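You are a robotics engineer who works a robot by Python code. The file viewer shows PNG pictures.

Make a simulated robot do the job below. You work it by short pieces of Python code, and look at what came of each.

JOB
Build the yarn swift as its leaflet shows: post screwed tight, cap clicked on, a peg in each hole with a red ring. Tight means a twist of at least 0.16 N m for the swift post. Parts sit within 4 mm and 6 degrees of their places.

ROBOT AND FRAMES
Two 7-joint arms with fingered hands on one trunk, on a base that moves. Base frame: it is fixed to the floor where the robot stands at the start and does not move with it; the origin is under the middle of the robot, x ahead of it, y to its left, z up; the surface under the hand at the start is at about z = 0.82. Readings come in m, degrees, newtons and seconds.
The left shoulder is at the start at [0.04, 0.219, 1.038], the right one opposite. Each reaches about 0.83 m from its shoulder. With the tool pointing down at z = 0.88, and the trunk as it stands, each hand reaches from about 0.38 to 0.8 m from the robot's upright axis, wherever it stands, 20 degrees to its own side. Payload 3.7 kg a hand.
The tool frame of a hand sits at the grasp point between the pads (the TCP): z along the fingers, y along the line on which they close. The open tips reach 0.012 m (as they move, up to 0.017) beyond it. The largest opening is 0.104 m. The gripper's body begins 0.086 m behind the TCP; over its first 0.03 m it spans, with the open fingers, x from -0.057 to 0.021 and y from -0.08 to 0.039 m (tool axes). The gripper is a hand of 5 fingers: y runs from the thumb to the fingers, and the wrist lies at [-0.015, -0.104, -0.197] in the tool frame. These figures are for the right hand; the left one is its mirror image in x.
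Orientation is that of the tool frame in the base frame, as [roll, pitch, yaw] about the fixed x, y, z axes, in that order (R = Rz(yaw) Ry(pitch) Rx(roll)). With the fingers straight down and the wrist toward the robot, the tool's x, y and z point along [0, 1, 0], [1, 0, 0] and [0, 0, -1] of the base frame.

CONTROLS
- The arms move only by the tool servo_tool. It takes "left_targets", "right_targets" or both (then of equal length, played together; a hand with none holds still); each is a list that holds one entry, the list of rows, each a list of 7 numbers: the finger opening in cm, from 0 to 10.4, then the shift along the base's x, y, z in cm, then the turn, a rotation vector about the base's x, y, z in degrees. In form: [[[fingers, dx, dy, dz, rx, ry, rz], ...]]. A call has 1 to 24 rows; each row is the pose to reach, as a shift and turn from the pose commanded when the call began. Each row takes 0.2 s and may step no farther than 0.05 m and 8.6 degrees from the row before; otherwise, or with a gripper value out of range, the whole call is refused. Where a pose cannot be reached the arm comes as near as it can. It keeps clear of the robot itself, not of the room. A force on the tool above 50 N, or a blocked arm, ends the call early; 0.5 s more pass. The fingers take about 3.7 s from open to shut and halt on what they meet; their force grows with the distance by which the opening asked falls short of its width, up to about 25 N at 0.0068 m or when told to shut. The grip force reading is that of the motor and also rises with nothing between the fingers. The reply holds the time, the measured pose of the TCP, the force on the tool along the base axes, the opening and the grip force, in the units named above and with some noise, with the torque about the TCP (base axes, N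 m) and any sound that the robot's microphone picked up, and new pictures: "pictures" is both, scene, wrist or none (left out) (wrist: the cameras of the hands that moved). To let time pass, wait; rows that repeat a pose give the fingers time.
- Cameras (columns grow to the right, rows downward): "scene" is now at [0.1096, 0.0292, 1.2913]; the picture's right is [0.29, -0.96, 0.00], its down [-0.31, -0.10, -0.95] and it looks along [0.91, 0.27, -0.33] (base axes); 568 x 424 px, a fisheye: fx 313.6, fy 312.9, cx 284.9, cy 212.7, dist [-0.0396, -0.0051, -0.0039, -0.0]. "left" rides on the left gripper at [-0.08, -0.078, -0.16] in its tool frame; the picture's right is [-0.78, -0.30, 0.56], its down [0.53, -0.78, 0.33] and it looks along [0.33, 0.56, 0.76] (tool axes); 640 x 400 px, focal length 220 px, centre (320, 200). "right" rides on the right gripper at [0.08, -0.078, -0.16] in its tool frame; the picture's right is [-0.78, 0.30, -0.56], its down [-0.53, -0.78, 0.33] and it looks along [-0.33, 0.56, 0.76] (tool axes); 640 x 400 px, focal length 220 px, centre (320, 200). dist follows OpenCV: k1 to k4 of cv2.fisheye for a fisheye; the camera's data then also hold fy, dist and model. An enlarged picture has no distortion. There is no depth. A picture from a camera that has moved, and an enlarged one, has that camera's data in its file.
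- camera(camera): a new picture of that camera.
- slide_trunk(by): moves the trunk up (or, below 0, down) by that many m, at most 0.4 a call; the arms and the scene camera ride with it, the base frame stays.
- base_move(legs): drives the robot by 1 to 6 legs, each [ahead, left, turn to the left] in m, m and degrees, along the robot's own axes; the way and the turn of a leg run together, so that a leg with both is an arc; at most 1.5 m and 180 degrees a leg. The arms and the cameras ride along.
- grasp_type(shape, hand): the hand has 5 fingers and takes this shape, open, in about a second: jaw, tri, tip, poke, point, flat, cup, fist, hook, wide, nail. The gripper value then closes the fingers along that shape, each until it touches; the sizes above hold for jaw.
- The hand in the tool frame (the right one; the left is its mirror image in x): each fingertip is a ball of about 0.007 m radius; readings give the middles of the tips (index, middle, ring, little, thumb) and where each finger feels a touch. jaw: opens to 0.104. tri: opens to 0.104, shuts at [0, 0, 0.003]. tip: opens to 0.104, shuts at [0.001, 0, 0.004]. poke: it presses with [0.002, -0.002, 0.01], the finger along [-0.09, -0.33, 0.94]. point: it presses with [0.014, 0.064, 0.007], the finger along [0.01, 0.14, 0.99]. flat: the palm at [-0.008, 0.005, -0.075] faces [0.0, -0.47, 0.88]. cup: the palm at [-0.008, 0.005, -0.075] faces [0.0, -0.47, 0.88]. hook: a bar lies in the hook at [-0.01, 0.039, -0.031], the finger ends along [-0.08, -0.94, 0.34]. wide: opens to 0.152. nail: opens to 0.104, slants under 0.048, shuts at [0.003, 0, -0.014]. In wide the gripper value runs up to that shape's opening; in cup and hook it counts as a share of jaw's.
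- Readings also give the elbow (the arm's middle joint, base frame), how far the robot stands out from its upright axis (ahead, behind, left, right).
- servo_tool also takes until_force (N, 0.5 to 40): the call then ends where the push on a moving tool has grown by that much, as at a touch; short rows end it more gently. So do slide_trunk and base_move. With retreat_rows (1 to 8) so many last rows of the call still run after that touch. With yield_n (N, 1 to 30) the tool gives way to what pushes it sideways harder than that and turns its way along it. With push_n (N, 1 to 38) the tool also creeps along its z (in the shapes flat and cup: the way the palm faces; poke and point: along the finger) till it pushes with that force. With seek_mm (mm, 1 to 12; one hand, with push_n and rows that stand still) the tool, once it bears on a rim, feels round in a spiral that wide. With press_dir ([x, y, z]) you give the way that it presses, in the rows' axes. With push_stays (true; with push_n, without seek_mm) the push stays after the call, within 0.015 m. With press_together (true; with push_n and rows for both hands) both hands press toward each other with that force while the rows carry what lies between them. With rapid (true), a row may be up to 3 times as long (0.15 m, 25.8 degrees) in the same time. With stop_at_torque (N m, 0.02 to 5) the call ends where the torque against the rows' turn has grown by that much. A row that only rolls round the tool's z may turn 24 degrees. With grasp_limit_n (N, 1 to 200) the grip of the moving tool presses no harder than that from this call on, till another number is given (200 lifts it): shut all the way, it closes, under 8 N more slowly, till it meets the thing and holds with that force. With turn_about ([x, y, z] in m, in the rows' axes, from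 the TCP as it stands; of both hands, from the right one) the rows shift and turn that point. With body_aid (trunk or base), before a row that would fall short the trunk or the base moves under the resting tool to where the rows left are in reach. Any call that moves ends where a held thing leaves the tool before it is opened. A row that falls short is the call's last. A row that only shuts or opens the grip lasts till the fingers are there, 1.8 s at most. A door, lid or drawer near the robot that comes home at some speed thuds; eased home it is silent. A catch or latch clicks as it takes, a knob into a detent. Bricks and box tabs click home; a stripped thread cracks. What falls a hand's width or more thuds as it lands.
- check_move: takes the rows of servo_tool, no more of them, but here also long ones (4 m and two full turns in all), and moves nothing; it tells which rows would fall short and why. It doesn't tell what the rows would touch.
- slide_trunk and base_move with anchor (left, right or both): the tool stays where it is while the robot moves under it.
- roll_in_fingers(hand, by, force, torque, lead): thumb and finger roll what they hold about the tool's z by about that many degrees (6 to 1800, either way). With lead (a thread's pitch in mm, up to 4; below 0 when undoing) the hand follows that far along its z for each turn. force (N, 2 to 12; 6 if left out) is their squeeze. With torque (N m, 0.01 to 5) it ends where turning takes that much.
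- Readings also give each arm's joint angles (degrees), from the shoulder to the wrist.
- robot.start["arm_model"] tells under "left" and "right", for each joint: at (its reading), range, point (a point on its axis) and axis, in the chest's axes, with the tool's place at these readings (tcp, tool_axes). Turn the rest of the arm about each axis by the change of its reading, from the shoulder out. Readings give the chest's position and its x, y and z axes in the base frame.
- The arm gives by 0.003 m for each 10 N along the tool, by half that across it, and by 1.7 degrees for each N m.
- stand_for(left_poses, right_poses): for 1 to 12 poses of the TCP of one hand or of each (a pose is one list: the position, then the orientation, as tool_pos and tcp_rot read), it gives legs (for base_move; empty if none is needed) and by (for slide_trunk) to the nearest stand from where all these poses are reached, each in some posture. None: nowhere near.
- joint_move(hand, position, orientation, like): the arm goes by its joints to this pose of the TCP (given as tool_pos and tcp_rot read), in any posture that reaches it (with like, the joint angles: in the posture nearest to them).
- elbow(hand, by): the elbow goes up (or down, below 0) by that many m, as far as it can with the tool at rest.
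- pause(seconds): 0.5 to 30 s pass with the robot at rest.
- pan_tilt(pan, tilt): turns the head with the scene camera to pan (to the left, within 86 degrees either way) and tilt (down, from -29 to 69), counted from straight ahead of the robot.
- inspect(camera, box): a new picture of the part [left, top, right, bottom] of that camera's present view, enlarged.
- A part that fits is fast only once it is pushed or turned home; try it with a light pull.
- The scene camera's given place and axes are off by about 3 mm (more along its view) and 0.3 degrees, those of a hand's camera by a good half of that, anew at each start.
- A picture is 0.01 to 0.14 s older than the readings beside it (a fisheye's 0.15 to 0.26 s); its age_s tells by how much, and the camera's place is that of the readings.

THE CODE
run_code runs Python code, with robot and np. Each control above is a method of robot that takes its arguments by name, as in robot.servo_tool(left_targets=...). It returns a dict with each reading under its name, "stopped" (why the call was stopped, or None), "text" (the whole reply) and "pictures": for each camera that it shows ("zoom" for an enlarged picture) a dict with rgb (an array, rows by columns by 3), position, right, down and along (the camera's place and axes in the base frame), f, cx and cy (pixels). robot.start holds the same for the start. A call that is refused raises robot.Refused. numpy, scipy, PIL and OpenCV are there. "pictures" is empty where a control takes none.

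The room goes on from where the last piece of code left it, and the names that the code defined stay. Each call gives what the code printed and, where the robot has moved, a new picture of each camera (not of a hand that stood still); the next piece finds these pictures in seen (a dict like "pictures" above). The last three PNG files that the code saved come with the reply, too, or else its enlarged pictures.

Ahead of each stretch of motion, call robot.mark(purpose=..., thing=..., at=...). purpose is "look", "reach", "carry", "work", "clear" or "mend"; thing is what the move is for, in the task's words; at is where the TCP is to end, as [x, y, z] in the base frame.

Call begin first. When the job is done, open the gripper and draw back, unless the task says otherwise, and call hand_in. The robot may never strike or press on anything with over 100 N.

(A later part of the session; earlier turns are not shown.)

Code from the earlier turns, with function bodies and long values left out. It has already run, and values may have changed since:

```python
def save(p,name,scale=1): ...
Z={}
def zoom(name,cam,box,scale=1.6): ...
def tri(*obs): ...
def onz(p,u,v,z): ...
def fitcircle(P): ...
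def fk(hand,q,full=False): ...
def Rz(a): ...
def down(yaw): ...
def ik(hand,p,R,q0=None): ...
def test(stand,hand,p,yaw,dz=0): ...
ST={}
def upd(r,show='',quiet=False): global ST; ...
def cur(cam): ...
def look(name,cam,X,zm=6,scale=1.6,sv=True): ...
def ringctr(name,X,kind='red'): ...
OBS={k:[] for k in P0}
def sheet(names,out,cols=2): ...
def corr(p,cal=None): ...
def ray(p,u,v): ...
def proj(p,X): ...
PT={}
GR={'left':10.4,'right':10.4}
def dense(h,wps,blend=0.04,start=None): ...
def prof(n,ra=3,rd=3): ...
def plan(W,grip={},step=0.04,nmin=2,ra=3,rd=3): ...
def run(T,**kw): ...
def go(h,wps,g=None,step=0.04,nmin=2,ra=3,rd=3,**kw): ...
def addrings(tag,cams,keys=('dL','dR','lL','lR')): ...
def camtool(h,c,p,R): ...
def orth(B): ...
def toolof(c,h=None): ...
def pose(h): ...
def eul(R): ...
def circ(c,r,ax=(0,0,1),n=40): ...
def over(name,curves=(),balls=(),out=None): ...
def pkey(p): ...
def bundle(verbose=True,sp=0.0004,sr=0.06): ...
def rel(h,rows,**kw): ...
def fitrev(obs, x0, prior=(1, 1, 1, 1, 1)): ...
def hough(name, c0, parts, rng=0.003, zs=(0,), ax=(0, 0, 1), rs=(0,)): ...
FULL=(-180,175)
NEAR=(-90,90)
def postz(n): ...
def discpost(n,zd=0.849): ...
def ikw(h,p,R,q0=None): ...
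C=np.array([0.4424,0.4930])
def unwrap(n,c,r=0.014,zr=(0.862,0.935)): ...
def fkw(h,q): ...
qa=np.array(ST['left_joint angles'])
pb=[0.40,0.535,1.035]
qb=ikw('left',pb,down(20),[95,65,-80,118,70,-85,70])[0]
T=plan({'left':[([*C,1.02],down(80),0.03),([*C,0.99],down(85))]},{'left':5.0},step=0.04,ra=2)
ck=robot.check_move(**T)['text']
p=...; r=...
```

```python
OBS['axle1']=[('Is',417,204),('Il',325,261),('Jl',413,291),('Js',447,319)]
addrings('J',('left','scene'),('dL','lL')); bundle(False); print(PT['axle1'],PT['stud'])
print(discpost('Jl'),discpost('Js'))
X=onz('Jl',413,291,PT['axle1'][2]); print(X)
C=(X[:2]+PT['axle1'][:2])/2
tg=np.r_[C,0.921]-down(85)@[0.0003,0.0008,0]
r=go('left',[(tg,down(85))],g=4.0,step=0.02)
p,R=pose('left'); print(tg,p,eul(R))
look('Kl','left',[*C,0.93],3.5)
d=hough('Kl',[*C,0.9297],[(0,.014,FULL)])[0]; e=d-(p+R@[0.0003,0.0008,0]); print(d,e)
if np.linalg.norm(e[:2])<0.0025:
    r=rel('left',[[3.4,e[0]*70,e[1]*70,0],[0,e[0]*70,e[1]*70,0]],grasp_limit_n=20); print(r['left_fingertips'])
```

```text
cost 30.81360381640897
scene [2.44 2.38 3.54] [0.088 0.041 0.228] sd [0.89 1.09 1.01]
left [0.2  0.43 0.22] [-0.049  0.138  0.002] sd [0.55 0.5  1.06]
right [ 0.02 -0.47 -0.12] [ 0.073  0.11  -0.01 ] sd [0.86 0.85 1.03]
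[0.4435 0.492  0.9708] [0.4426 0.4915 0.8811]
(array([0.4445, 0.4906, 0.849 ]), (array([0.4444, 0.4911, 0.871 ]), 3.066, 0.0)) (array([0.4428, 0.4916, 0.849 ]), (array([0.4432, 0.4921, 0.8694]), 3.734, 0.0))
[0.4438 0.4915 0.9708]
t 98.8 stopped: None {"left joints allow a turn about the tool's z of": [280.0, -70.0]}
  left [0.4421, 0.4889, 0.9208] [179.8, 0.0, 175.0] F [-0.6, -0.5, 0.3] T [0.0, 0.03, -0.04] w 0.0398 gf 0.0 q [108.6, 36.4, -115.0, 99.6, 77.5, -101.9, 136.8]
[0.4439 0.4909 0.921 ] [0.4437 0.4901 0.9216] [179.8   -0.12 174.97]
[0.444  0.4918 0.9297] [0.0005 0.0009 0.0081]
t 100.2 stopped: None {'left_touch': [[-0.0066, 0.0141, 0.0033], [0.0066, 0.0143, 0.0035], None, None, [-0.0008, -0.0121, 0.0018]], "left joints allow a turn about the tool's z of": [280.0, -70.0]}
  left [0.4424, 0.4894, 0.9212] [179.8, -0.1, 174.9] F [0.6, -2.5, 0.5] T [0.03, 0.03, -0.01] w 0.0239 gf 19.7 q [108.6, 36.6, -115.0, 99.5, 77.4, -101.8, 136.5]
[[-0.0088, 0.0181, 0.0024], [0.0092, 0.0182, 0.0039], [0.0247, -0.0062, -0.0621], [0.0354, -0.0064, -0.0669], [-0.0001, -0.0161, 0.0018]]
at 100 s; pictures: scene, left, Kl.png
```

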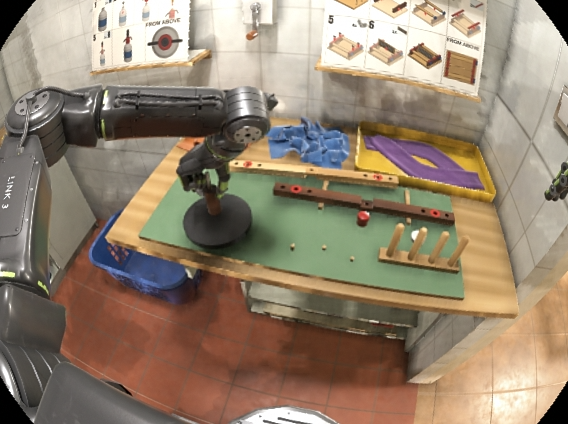

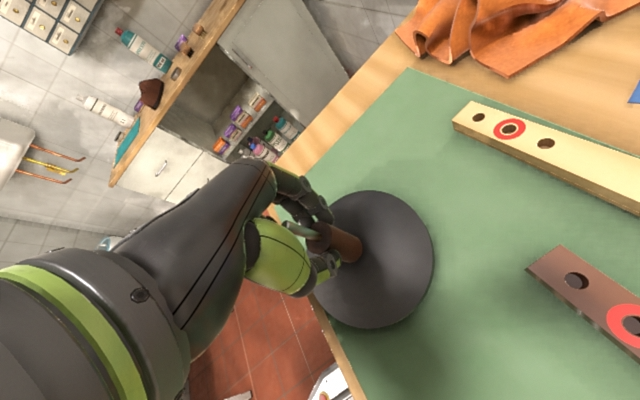

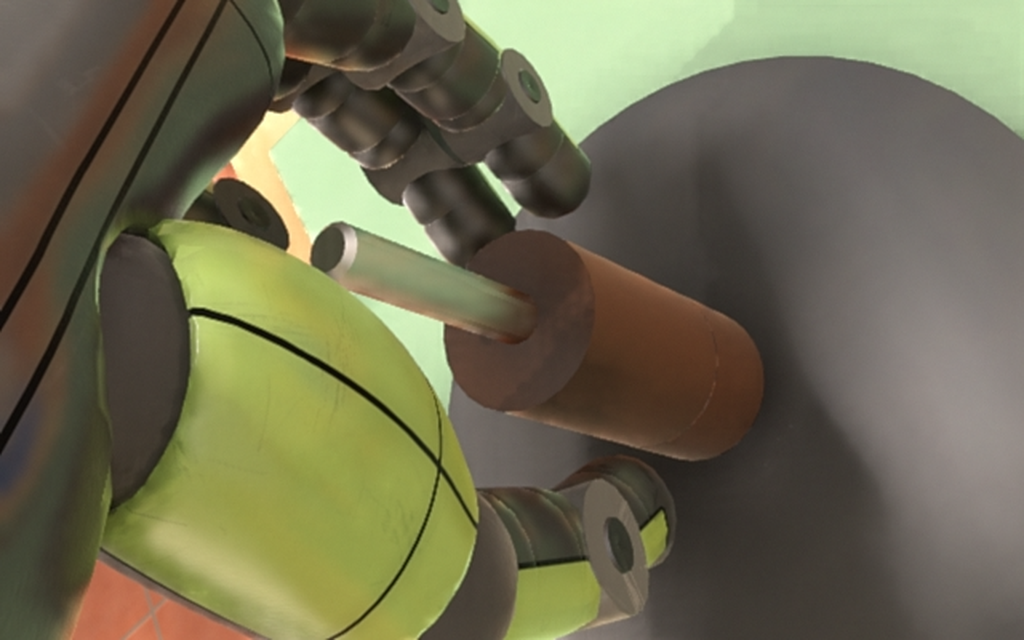

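```python
robot.mark(purpose='work',thing='swift post',at=[float(C[0]),float(C[1]),0.917])
def twist(ang,g,per=14,**kw):
    p,R=pose('left'); n=3
    while prof(n,2,2)[1]*per<abs(ang): n+=1
    rows=[[g,0,0,0,0,0,ang*s] for s in prof(n,2,2)[0]]
    return rel('left',rows,turn_about=[float(a) for a in R@[0,0.0017,0]],**kw)
look('L0','scene',[*C,0.9],5,sv=False); print(discpost('L0'))
try:
    r=twist(-210,0,push_n=5,stop_at_torque=0.24)
except robot.Refused as e: print(e)
p,R=pose('left'); print(p,eul(R))
look('L1','scene',[*C,0.9],5); print(discpost('L1'))
```

```text
(array([0.443, 0.492, 0.849]), (array([0.4432, 0.4924, 0.8698]), 3.185, 0.0))
t 104.0 stopped: None {'left_touch': [[-0.007, 0.0143, 0.0028], [0.0077, 0.0135, 0.0031], None, None, [-0.0004, -0.0107, 0.0018]], "left joints allow a turn about the tool's z of": [70.0, -280.0]}
  left [0.4438, 0.4933, 0.92] [180.0, -0.1, -34.6] F [-1.9, -0.9, 5.5] T [-0.12, 0.02, 0.03] w 0.0247 gf 19.5 q [91.8, 39.8, -93.5, 57.9, 127.0, -102.9, -110.1]
[0.4449 0.4945 0.9209] [179.83  -0.23 -34.6 ]
(array([0.4429, 0.4917, 0.849 ]), (array([0.4425, 0.4915, 0.8702]), 3.127, 0.0))
at 104 s; pictures: scene, left, L1.png
```

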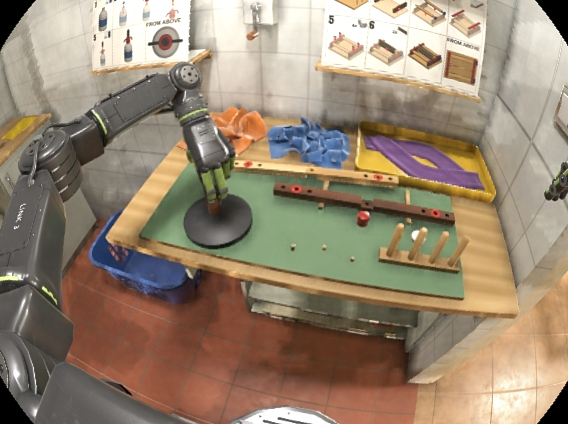

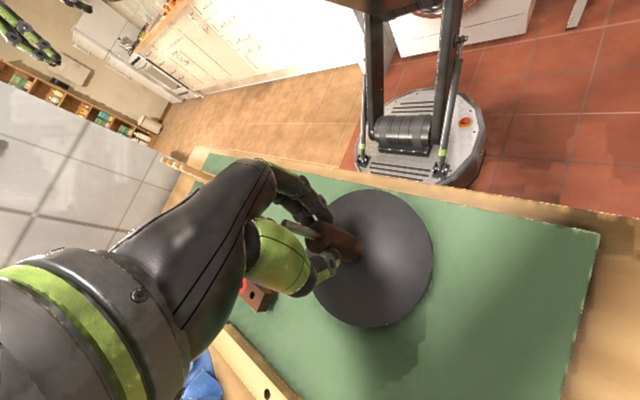

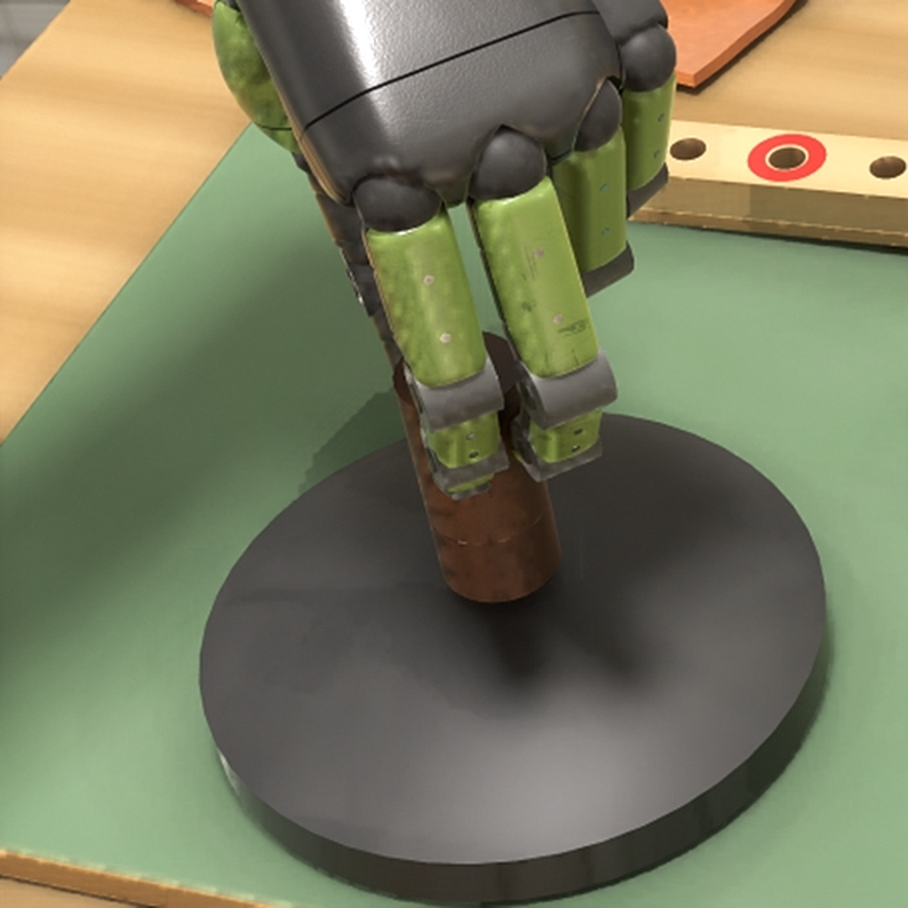

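```python
def back(ang,g=3.8,per=21):
    p,R=pose('left'); n=3
    while prof(n,2,2)[1]*per<abs(ang): n+=1
    rows=[[g,0,0,0,0,0,0]]+[[g,0,0,0,0,0,ang*s] for s in prof(n,2,2)[0]]
    return rel('left',rows,turn_about=[float(a) for a in R@[0,0.0017,0]])
def postmeas(tag):
    look(tag+'s','scene',[*C,0.9],5,sv=False); look(tag+'l','left',[*C,0.9],2.5,sv=False)
    for n in (tag+'s',tag+'l'):
        d=hough(n,[*C,0.8485],[(0,.075,FULL)],rng=0.005)[0]
        b=hough(n,[*C,0.868],[(0,.014,NEAR)],rng=0.005)[0]
        o=corr(Z[n])['position']; h=(b-o)[:2]; L=np.linalg.norm(h); h/=L
        print(n,'disc',d,'foot z',round(0.868+((b-d)[:2]@h)*(o[2]-0.868)/L,4),'side',round(float((b-d)[0]*h[1]-(b-d)[1]*h[0]),4))
for t in ('H','I','J'):
    for n in (t+'s',t+'l'):
        d=hough(n,[*C,0.8485],[(0,.075,FULL)],rng=0.005)[0]; b=hough(n,[*C,0.868],[(0,.014,NEAR)],rng=0.005)[0]
        o=corr(Z[n])['position']; h=(b-o)[:2]; L=np.linalg.norm(h); h/=L; print(n,round(0.868+((b-d)[:2]@h)*(o[2]-0.868)/L,4))
postmeas('L1')
r=back(220); postmeas('L2')
r=rel('left',[[0,0,0,0]])
r=twist(-220,0,push_n=5,stop_at_torque=0.24); postmeas('L3')
save(Z['L2l'],'L2l.png',1.6); save(Z['L3l'],'L3l.png',1.6); save(Z['L3s'],'L3s.png',1.6)
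```

```text
Hs 0.865
Hl 0.8699
Is 0.8697
Il 0.8697
Js 0.8697
Jl 0.8708
L1s disc [0.4433 0.492  0.8485] foot z 0.8692 side -0.0002
L1l disc [0.4436 0.4919 0.8485] foot z 0.8692 side -0.0
t 109.0 stopped: None {"left joints allow a turn about the tool's z of": [290.0, -40.0]}
  left [0.4414, 0.4908, 0.9185] [179.8, 0.2, -175.1] F [-0.1, 0.2, 0.5] T [0.02, -0.01, 0.03] w 0.0385 gf 0.0 q [105.4, 35.0, -111.7, 95.0, 79.8, -106.7, 143.4]
L2s disc [0.4435 0.4923 0.8485] foot z 0.869 side -0.0002
L2l disc [0.4432 0.492  0.8485] foot z 0.8689 side 0.0002
t 110.5 stopped: None {'left_mean force': [0.09, 0.76, -0.01], 'left_touch': [[-0.006, 0.012, 0.0038], [0.0068, 0.0108, 0.0036], None, None, [0.0, -0.014, 0.002]], 'right_mean force': [0.41, 0.12, 0.33], "left joints allow a turn about the tool's z of": [290.0, -40.0]}
  left [0.4424, 0.4914, 0.9182] [179.8, 0.2, -175.1] F [0.1, 1.2, 0.2] T [0.04, 0.0, 0.02] w 0.0194 gf 15.0 q [105.3, 35.1, -111.7, 95.0, 79.7, -106.7, 143.3]
t 114.4 stopped: None {'left_touch': [[-0.0073, 0.0129, 0.0035], [0.007, 0.0126, 0.0037], None, None, [0.0006, -0.0129, 0.0024]], "left joints allow a turn about the tool's z of": [70.0, -280.0]}
  left [0.444, 0.4926, 0.9164] [179.6, 0.1, -34.7] F [-1.3, -2.8, 3.4] T [-0.07, 0.06, 0.02] w 0.0188 gf 19.6 q [90.7, 39.8, -92.0, 58.0, 126.2, -103.3, -109.7]
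L3s disc [0.4433 0.492  0.8485] foot z 0.8684 side -0.0002
L3l disc [0.4416 0.4919 0.8485] foot z 0.8683 side -0.0
at 114 s; pictures: scene, left, L2l.png, L3l.png, L3s.png
```

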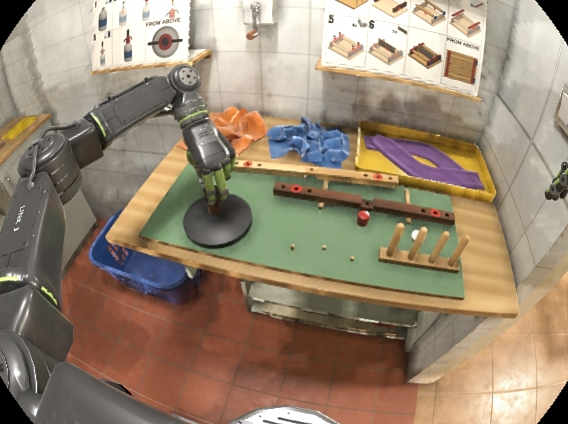

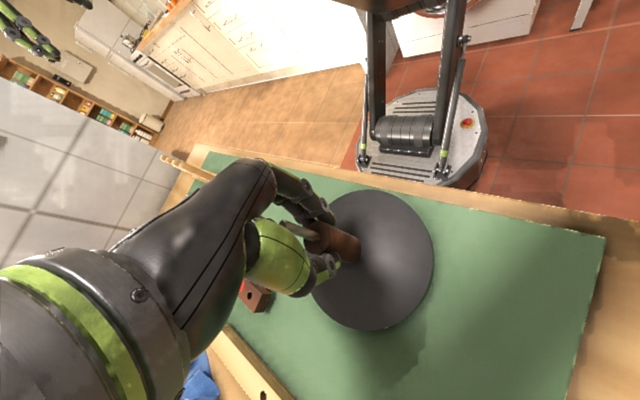

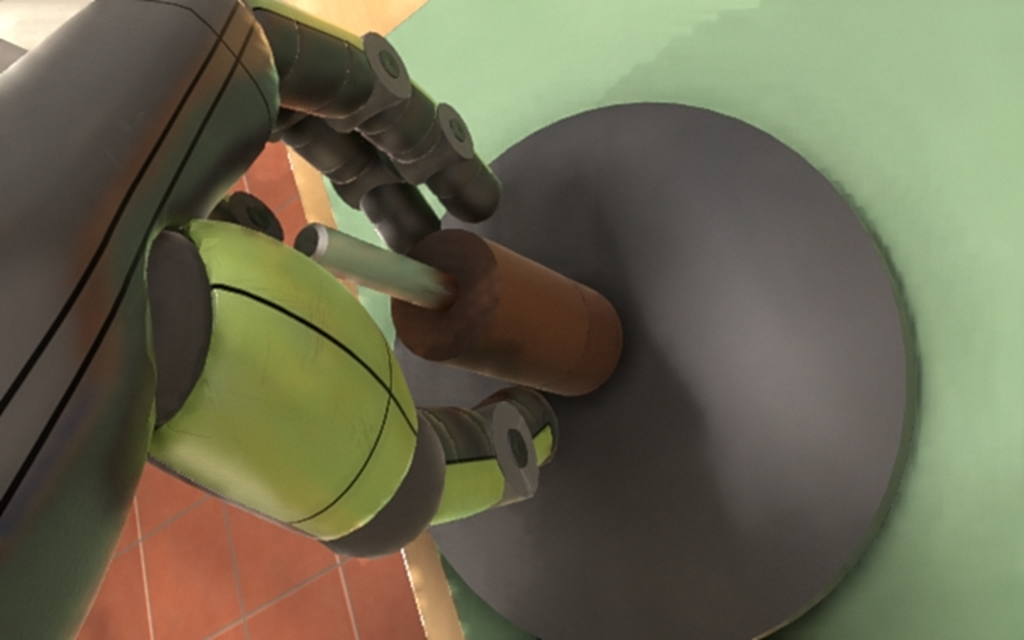

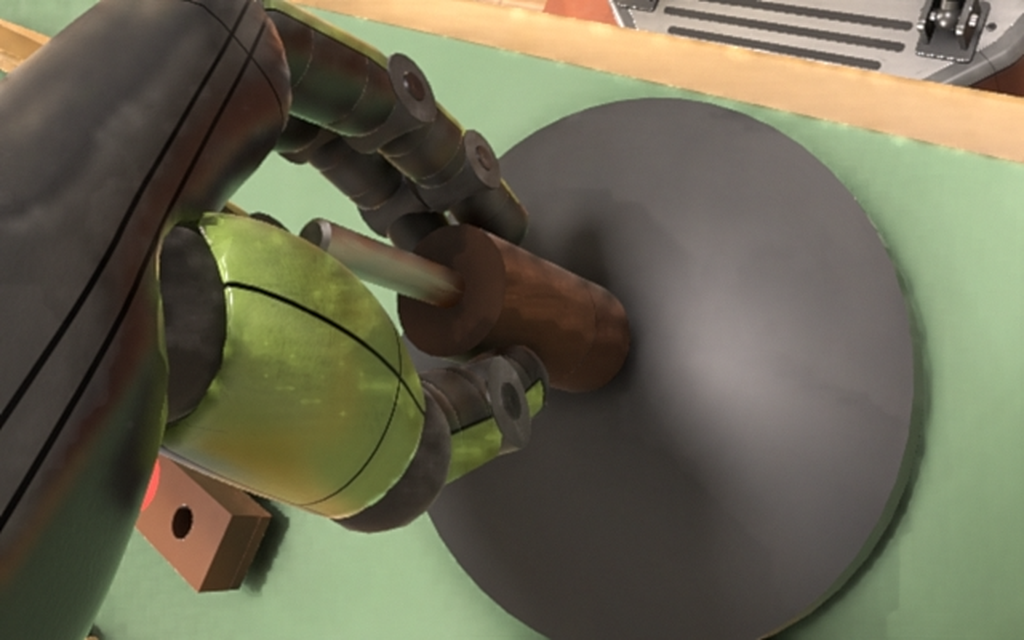

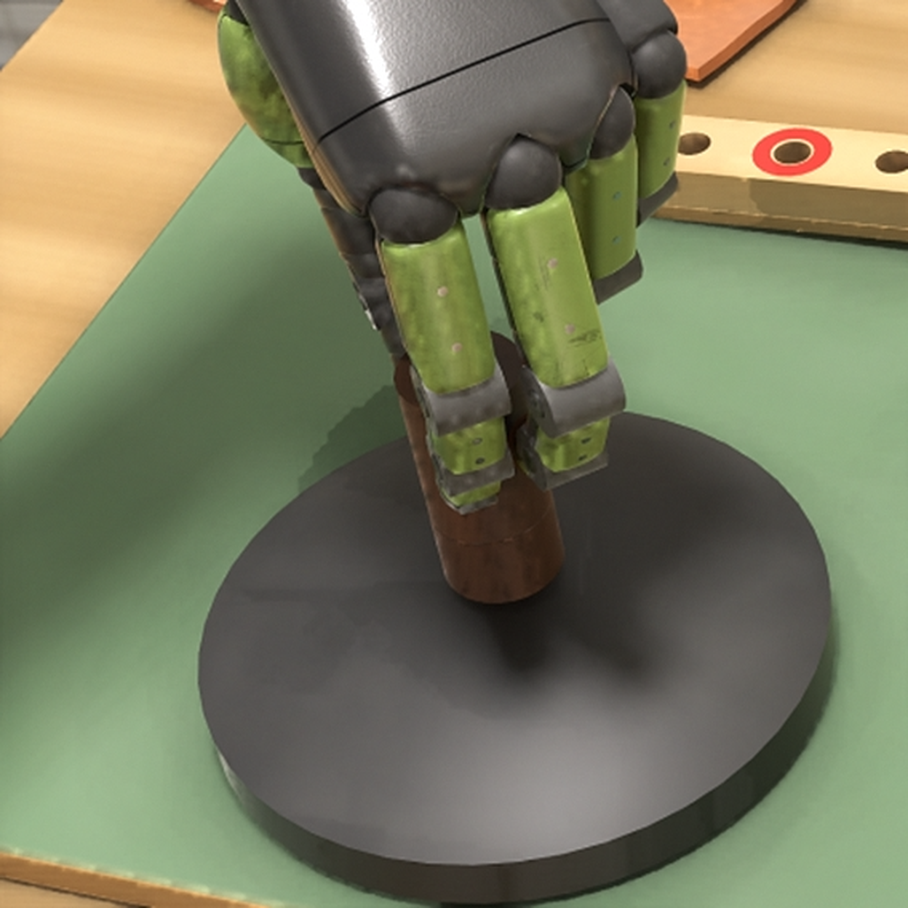

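```python
def twist(ang,g,per=14,**kw):
    p,R=pose('left'); n=3
    while prof(n,2,2)[1]*per<abs(ang): n+=1
    return rel('left',[[g,0,0,0,0,0,ang*s] for s in prof(n,2,2)[0]],turn_about=[float(a) for a in R@[0,0.0008,0]],**kw)
def back(ang,g=3.8,per=21,up=0.15):
    p,R=pose('left'); n=3
    while prof(n,2,2)[1]*per<abs(ang): n+=1
    rows=[[g,0,0,0,0,0,0],[g,0,0,up,0,0,5]]+[[g,0,0,up,0,0,5+(ang-5)*s] for s in prof(n,1.5,2)[0]]+[[0,0,0,up,0,0,ang]]
    return rel('left',rows,turn_about=[float(a) for a in R@[0,0.0008,0]])
for i in range(3):
    r=back(220)
    if r['stopped']: break
    r=twist(-220,0,push_n=4,stop_at_torque=0.13); postmeas(f'M{i}')
    if r['stopped']: break
save(Z[f'M{i}s'],'Ms.png',1.6)
```

```text
t 120.8 stopped: None {'left_touch': [[-0.0071, 0.011, 0.0039], [0.0068, 0.0128, 0.003], None, None, [0.0003, -0.0143, 0.0034]], "left joints allow a turn about the tool's z of": [290.0, -40.0]}
  left [0.4429, 0.4916, 0.9145] [179.9, 0.2, -175.0] F [0.4, -1.6, 0.8] T [-0.02, 0.02, 0.0] w 0.0181 gf 19.3 q [104.4, 35.3, -111.0, 95.0, 78.9, -106.9, 143.6]
t 124.8 stopped: None {'left_touch': [[-0.0073, 0.012, 0.0044], [0.0059, 0.014, 0.0043], None, None, [0.0032, -0.0124, 0.0027]], "left joints allow a turn about the tool's z of": [70.0, -260.0]}
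  left [0.4424, 0.493, 0.9125] [179.4, -0.1, -34.6] F [-1.5, -2.8, 4.3] T [-0.07, 0.01, 0.04] w 0.0183 gf 20.3 q [90.1, 40.1, -91.7, 58.2, 126.0, -103.0, -110.0]
M0s disc [0.4431 0.492  0.8485] foot z 0.8677 side -0.0003
M0l disc [0.4425 0.4922 0.8485] foot z 0.8681 side 0.0
t 131.7 stopped: None {'left_touch': [[-0.0065, 0.0122, 0.0038], [0.0058, 0.0111, 0.0037], None, None, [0.0011, -0.0149, 0.0027]], "left joints allow a turn about the tool's z of": [290.0, -40.0]}
  left [0.4427, 0.4923, 0.9122] [179.9, 0.3, -174.8] F [1.1, -3.4, -0.3] T [-0.04, -0.02, -0.01] w 0.0197 gf 18.3 q [104.7, 35.3, -112.0, 95.1, 79.2, -106.0, 143.8]
t 135.7 stopped: None {'left_touch': [[-0.0068, 0.0128, 0.0041], [0.0073, 0.0129, 0.0049], None, None, [0.0015, -0.0128, 0.0016]], "left joints allow a turn about the tool's z of": [70.0, -260.0]}
  left [0.4435, 0.494, 0.9099] [179.6, -0.2, -34.8] F [1.5, -4.7, 4.4] T [-0.1, 0.04, -0.02] w 0.0184 gf 19.7 q [90.3, 40.2, -92.4, 58.4, 126.2, -102.4, -110.5]
M1s disc [0.4435 0.4921 0.8485] foot z 0.8669 side -0.0002
M1l disc [0.4427 0.4942 0.8485] foot z 0.8667 side 0.0001
t 142.1 stopped: None {'left_touch': [[-0.0074, 0.0129, 0.0038], [0.007, 0.0121, 0.0037], None, None, [-0.0001, -0.0141, 0.0031]], "left joints allow a turn about the tool's z of": [290.0, -40.0]}
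  left [0.442, 0.4919, 0.9093] [179.9, 0.2, -174.8] F [0.5, -1.6, 0.3] T [-0.01, 0.0, -0.01] w 0.0201 gf 20.1 q [103.2, 35.5, -110.5, 95.1, 78.2, -106.9, 143.9]
t 146.1 stopped: None {'left_touch': [[-0.0057, 0.0135, 0.0042], [0.007, 0.0133, 0.0038], None, None, [0.0019, -0.0133, 0.0016]], "left joints allow a turn about the tool's z of": [70.0, -260.0]}
  left [0.4424, 0.4939, 0.9079] [179.9, 0.0, -34.7] F [1.4, -4.1, 4.8] T [-0.07, 0.07, -0.01] w 0.0198 gf 20.3 q [89.7, 40.1, -91.9, 58.5, 125.5, -102.4, -110.3]
M2s disc [0.4433 0.4922 0.8485] foot z 0.8663 side -0.0002
M2l disc [0.4431 0.4931 0.8485] foot z 0.8662 side -0.0001
at 146 s; pictures: scene, left, Ms.png
```

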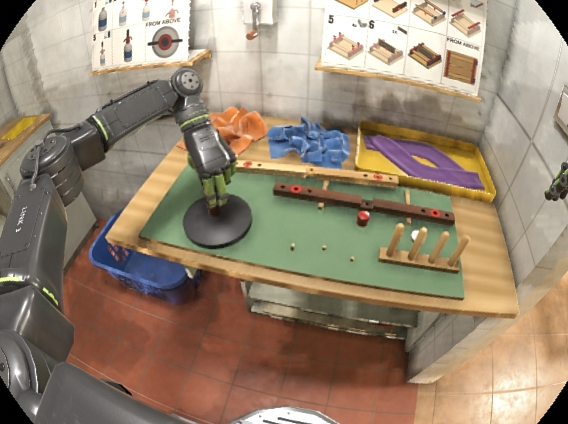

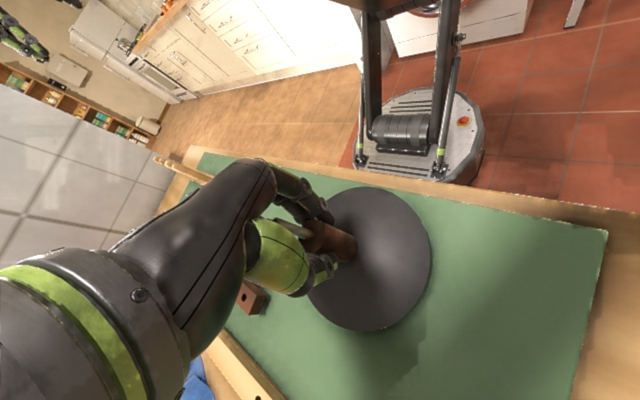

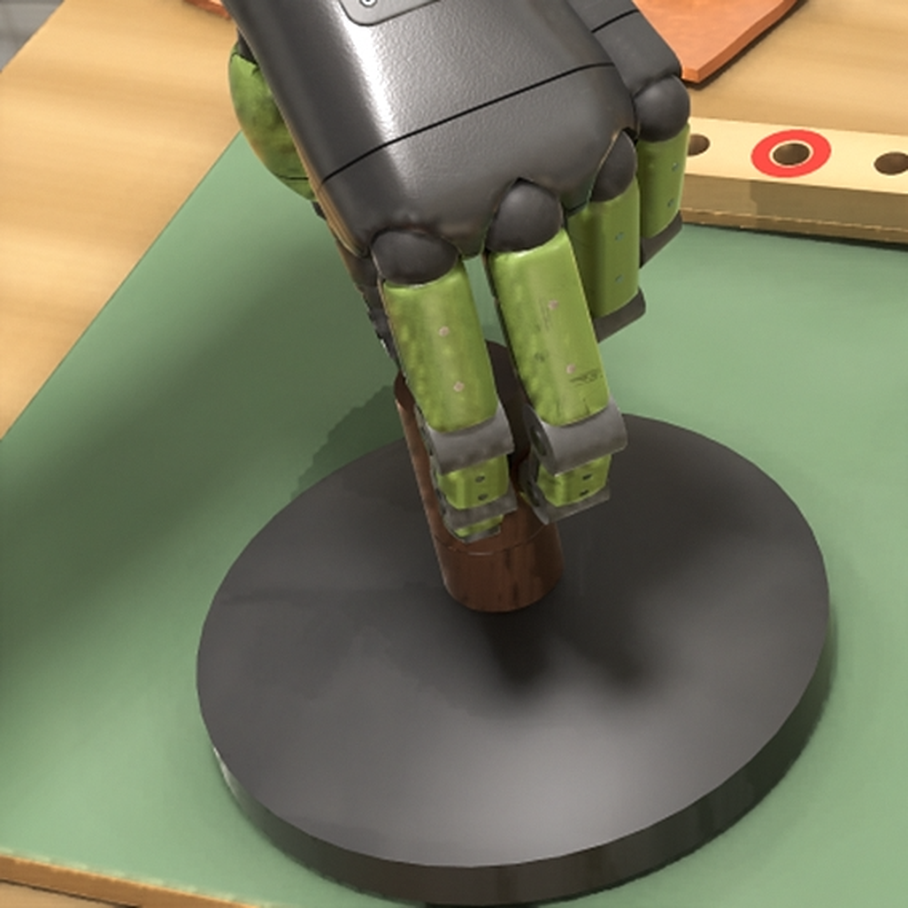

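```python
def back(ang,g=3.8,per=21,up=0.15,dx=0,dy=0):
    p,R=pose('left'); n=3
    while prof(n,2,2)[1]*per<abs(ang): n+=1
    rows=[[g,0,0,0,0,0,0],[g,dx,dy,up,0,0,5]]+[[g,dx,dy,up,0,0,5+(ang-5)*s] for s in prof(n,1.5,2)[0]]+[[0,dx,dy,up,0,0,ang]]
    return rel('left',rows,turn_about=[float(a) for a in R@[0,0.0003,0]])
r=back(220,up=0.9,dy=-0.05)
r=twist(-220,0,per=11,push_n=4,stop_at_torque=0.13); postmeas('M3'); save(Z['M3s'],'Ms.png',1.6)
```

```text
t 152.7 stopped: None {'left_touch': [[-0.0059, 0.0101, 0.0049], [0.0061, 0.011, 0.0041], None, None, [-0.0013, -0.0159, 0.0022]], "left joints allow a turn about the tool's z of": [290.0, -40.0]}
  left [0.4425, 0.4943, 0.9138] [179.9, 0.2, -174.9] F [-0.5, -0.2, -0.3] T [-0.01, -0.03, -0.04] w 0.0211 gf 14.0 q [104.3, 35.7, -110.8, 94.9, 78.8, -106.9, 143.1]
t 157.6 stopped: None {'left_touch': [[-0.0064, 0.0118, 0.0036], [0.0071, 0.0122, 0.004], None, None, [0.0012, -0.0141, 0.002]], "left joints allow a turn about the tool's z of": [70.0, -280.0]}
  left [0.4419, 0.4909, 0.9115] [179.6, -0.1, -34.8] F [-2.2, -7.6, 3.8] T [-0.1, 0.09, 0.05] w 0.0194 gf 20.3 q [89.9, 40.1, -91.3, 58.5, 125.6, -103.0, -109.9]
M3s disc [0.4434 0.4922 0.8485] foot z 0.8655 side -0.0001
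M3l disc [0.4433 0.4933 0.8485] foot z 0.8657 side 0.0001
at 158 s; pictures: scene, left, Ms.png
```

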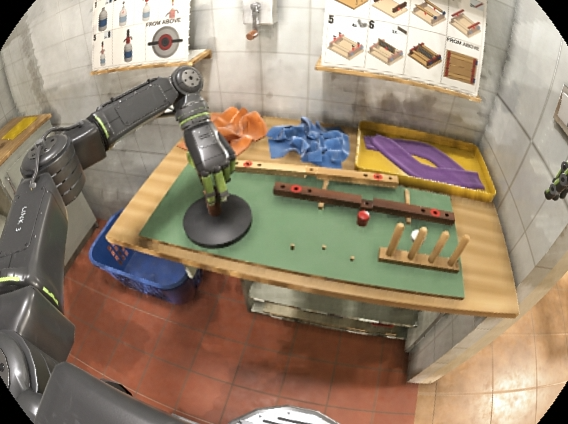

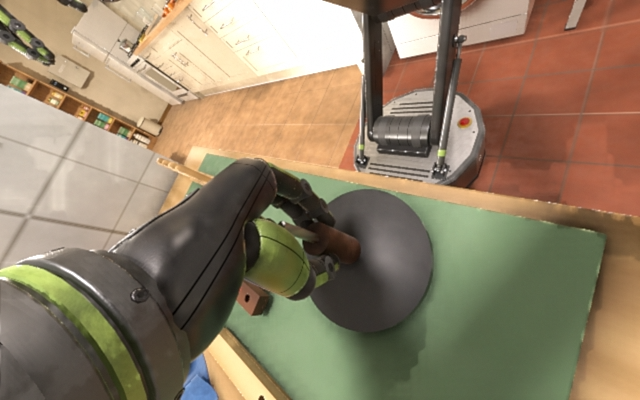

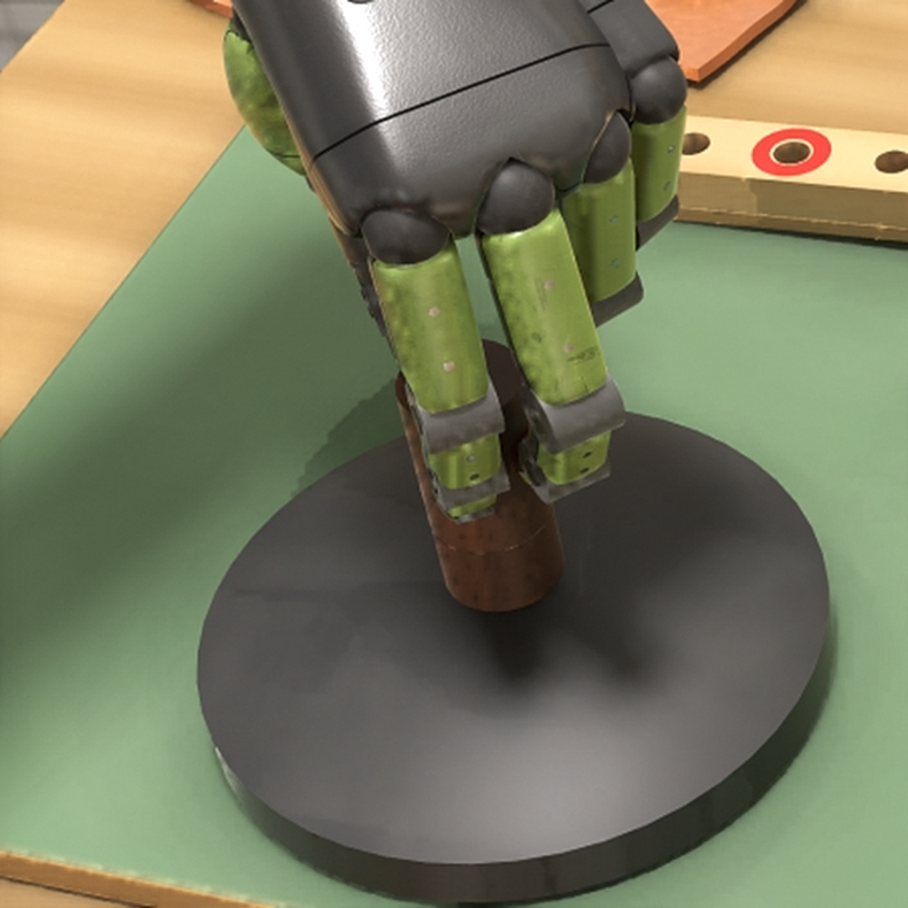

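```python
def gripctr(h='left'):
    t=[x for x in ST[h+'_touch'] if x is not None]
    return fitcircle(t)[0] if len(t)==3 else np.zeros(2)
def twist(ang,g,per=14,**kw):
    p,R=pose('left'); n=3; c=np.clip(gripctr(),-.002,.002); print('ctr',c)
    while prof(n,2,2)[1]*per<abs(ang): n+=1
    return rel('left',[[g,0,0,0,0,0,ang*s] for s in prof(n,2,2)[0]],turn_about=[float(a) for a in R@[c[0]*.5,c[1],0]],**kw)
r=back(190,up=0.5,dy=-0.15)
r=twist(-190,0,per=9,push_n=4,stop_at_torque=0.13); postmeas('M4'); save(Z['M4s'],'Ms.png',1.6)
```

```text
t 163.8 stopped: None {'left_touch': [[-0.0071, 0.0108, 0.0038], [0.0065, 0.0102, 0.004], None, None, [0.0, -0.0149, 0.0033]], "left joints allow a turn about the tool's z of": [260.0, -70.0]}
  left [0.4419, 0.4924, 0.9141] [179.8, 0.2, 155.1] F [0.4, 0.4, -0.3] T [0.0, 0.01, 0.02] w 0.0187 gf 14.1 q [96.3, 45.9, -98.8, 108.2, 60.2, -102.7, 117.6]
ctr [-0.0008 -0.0013]
t 165.4 stopped: stopped in row 4 (left hand): the torque grew by the amount asked; the commanded pose is now the measured one {'left_touch': [[-0.0063, 0.0125, 0.0039], [0.0079, 0.0099, 0.0048], None, None, [-0.0006, -0.015, 0.0028]], "left joints allow a turn about the tool's z of": [240.0, -90.0], 'stopped in row 4 (left hand)': 'the torque grew by the amount asked; the commanded pose is now the measured one'}
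  left [0.4421, 0.4921, 0.9138] [179.9, 0.0, 135.2] F [-1.2, 0.2, 0.6] T [0.0, 0.0, 0.11] w 0.0177 gf 20.5 q [96.3, 52.5, -98.6, 113.9, 55.4, -91.5, 100.0]
M4s disc [0.4434 0.4923 0.8485] foot z 0.8653 side -0.0001
M4l disc [0.4427 0.4917 0.8485] foot z 0.8663 side -0.0002
at 165 s; pictures: scene, left, Ms.png
```

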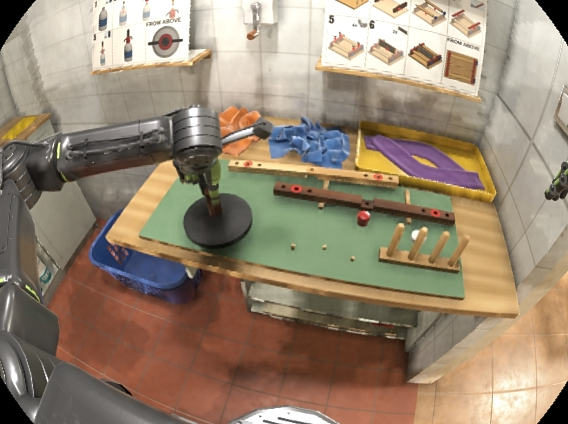

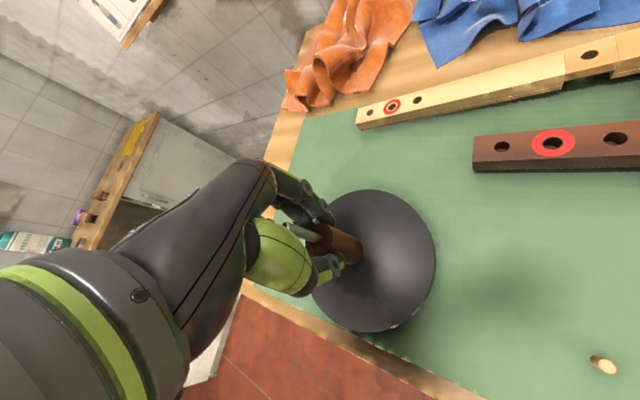

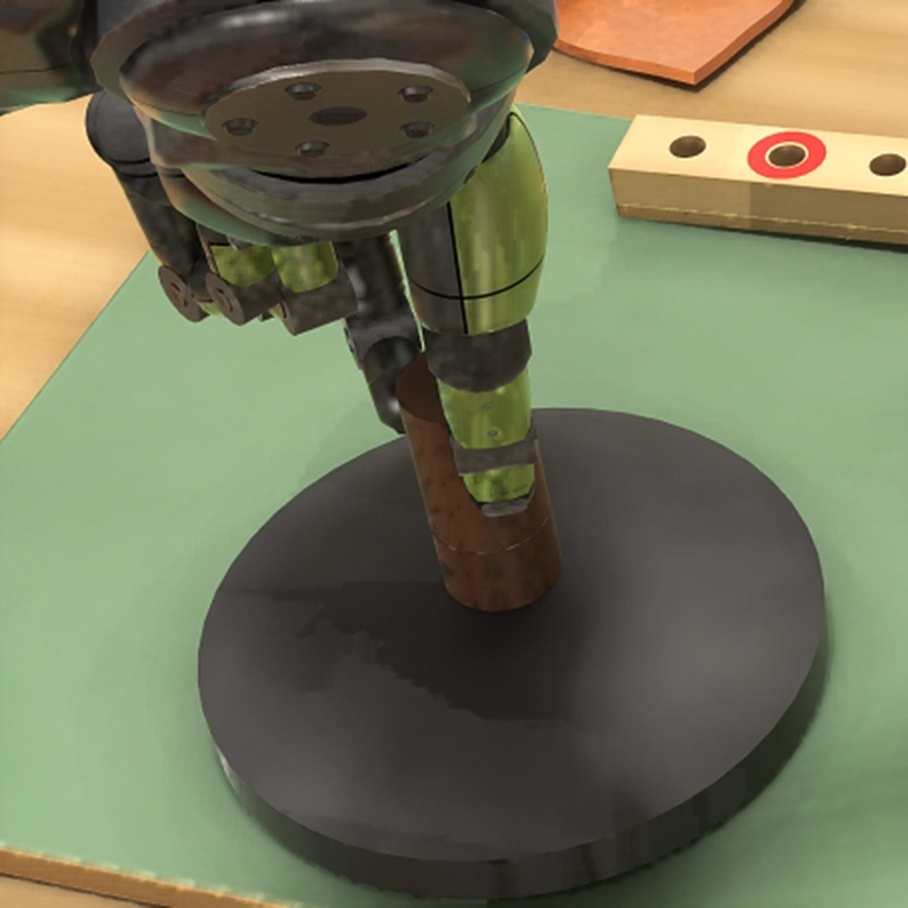

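```python
r=twist(-48,0,per=2.4,push_n=4,stop_at_torque=0.15,grasp_limit_n=25); print(r['left_fingertips'])
postmeas('M5')
save(np.clip(np.hstack([unwrap(n,np.array([.4434,.4923])) for n in('M3s','M4s','M5s')])*2.2,0,255).astype(np.uint8),'cmp.png',1.2)
```

```text
ctr [-0.0014 -0.0008]
t 167.9 stopped: stopped in row 5 (left hand): the torque grew by the amount asked; the commanded pose is now the measured one {'left_touch': [[-0.0078, 0.0111, 0.0041], [0.0068, 0.0103, 0.0058], None, None, [-0.0013, -0.0152, 0.0033]], "left joints allow a turn about the tool's z of": [230.0, -100.0], 'stopped in row 5 (left hand)': 'the torque grew by the amount asked; the commanded pose is now the measured one'}
  left [0.4422, 0.4924, 0.9138] [179.5, -0.1, 127.7] F [-1.9, -1.8, 1.0] T [0.05, 0.0, 0.26] w 0.0162 gf 25.4 q [96.1, 55.0, -98.4, 115.4, 54.0, -86.8, 93.2]
[[-0.01, 0.0136, 0.0035], [0.0095, 0.0137, 0.0042], [0.0252, -0.004, -0.0654], [0.0361, -0.0062, -0.0704], [-0.0005, -0.0212, 0.0033]]
M5s disc [0.4433 0.4923 0.8485] foot z 0.8653 side -0.0001
M5l disc [0.4424 0.4921 0.8485] foot z 0.8656 side -0.0001
at 168 s; pictures: scene, left, cmp.png
```

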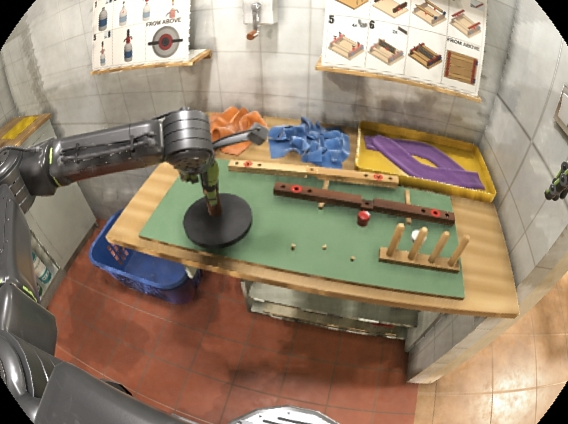

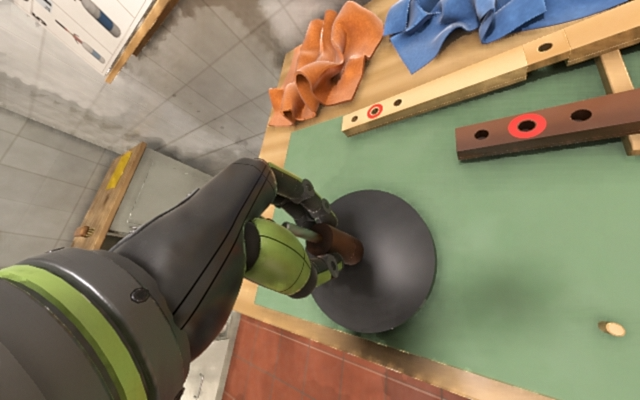

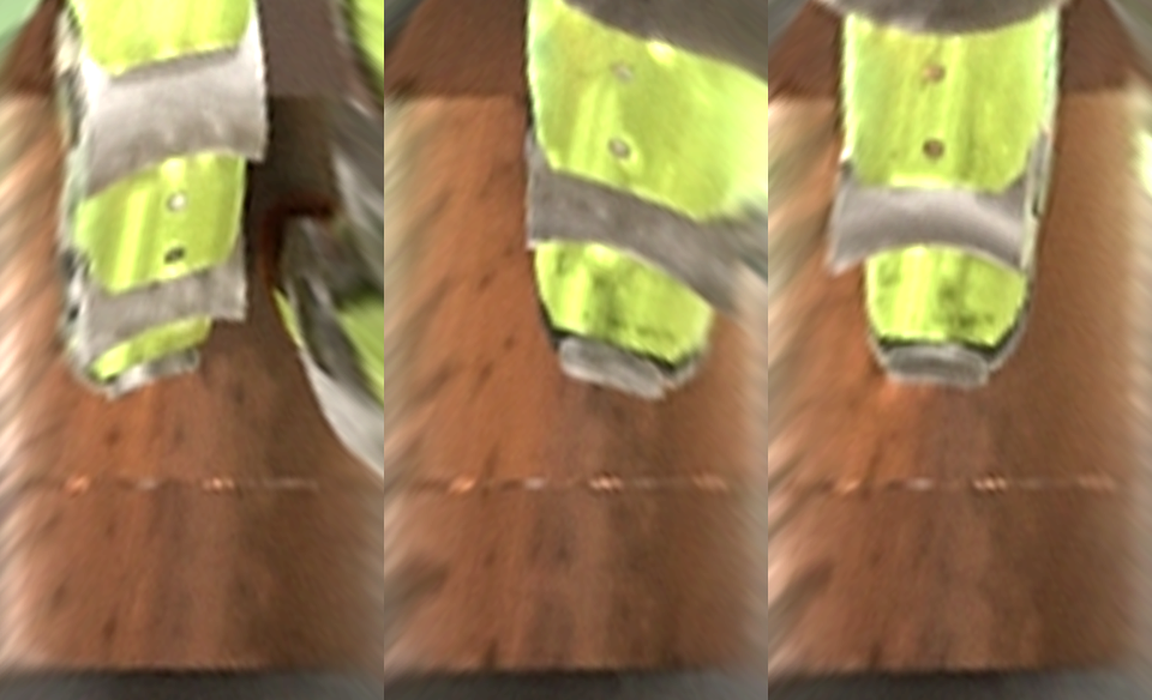

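```python
def seq(h,wps,g=None,step=0.04,pre=None,**kw):
    T=plan({h:wps},{} if g is None else {h:g},step,**kw)
    if pre is not None: T[h+'_targets'][0].insert(0,[pre,0,0,0,0,0,0])
    return T
p,R=pose('left'); W=PT['washer'].copy(); Rw=down(-70); print(W)
T=seq('left',[(p+[0,0,0.10],None,0.03),([W[0]-0.005,W[1]+0.01,1.0],Rw,0.05),([W[0],W[1],0.89],Rw)],g=5.0,step=0.043,pre=4.2,ra=2,rd=2.5)
print(len(T['left_targets'][0])); ck=robot.check_move(**T)['text']; print(ck)
print(ikw('left',[W[0],W[1],0.844],Rw))
print(robot.check_move(left_targets=[T['left_targets'][0][1:]+[list(np.array(T['left_targets'][0][-1])-[0,0,0,4.8,0,0,0])]])['text'])
```

```text
[0.5469 0.0732 0.8434]
21
every row is in reach
left fingertips at the last pose, as now bent (base frame): [[0.544, 0.057, 0.885], [0.561, 0.063, 0.885], [0.571, 0.085, 0.955], [0.581, 0.091, 0.958], [0.541, 0.092, 0.886]]
(array([ 75.8634,  -7.064 , -76.7371,  46.1236,  87.626 , -57.7743, -30.8593]), np.float64(0.006111784903915601), np.float64(15.936042357263345))
every row is in reach
left fingertips at the last pose, as now bent (base frame): [[0.544, 0.057, 0.837], [0.561, 0.063, 0.837], [0.571, 0.085, 0.907], [0.581, 0.091, 0.91], [0.541, 0.092, 0.838]]
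at 168 s; pictures: scene
```

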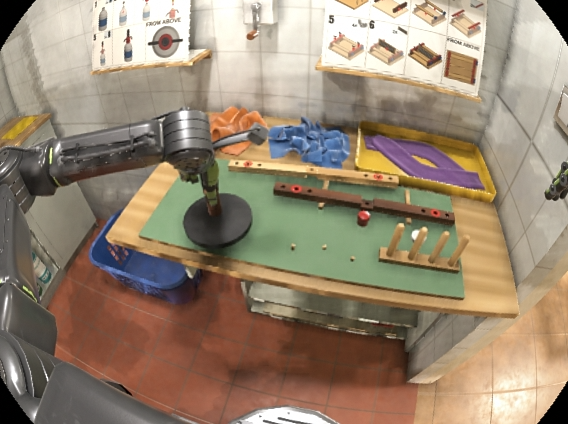

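```python
robot.mark(purpose='reach',thing='washer',at=[float(W[0]),float(W[1]),0.844])
r=run(T); print(r['left_fingertips'],r['left_elbow'],r['chest position'])
p,R=pose('left'); print(p,eul(R))
look('Nl','left',W+[0,0,0.02],3.5); look('Ns','scene',W+[0,0,.02],5); look('Nr','right',W+[0,0,.02],5)
for n in ('Nl','Ns','Nr'): print(n,hough(n,W,[(0,.017,FULL),(0,.0045,FULL)],rng=0.005),ringctr(n,W,'w'))
```

```text
t 173.4 stopped: None {"left joints allow a turn about the tool's z of": [20.0, -100.0]}
  left [0.5473, 0.0732, 0.89] [-179.9, 0.4, 19.5] F [-0.1, 0.4, 0.3] T [0.0, -0.02, -0.01] w 0.0499 gf 0.0 q [84.7, -6.0, -85.1, 47.6, 99.9, -57.2, -29.3]
[[-0.0092, 0.0322, 0.0038], [0.0098, 0.0322, 0.0037], [0.0253, -0.0066, -0.0563], [0.0365, -0.0081, -0.0623], [-0.0007, -0.0333, 0.0023]] [0.3068, 0.3768, 1.0867] [-0.0187, 0.1649, 1.1148]
[0.5469 0.0745 0.8903] [-179.87    0.51   19.4 ]
Nl (array([0.5418, 0.0688, 0.8434]), 0.863, 0.0) None
Ns (array([0.5522, 0.072 , 0.8434]), 1.678, 0.0) None
Nr (array([0.5493, 0.068 , 0.8434]), 1.756, 0.0) None
at 174 s; pictures: scene, left, Nl.png, Ns.png, Nr.png
```

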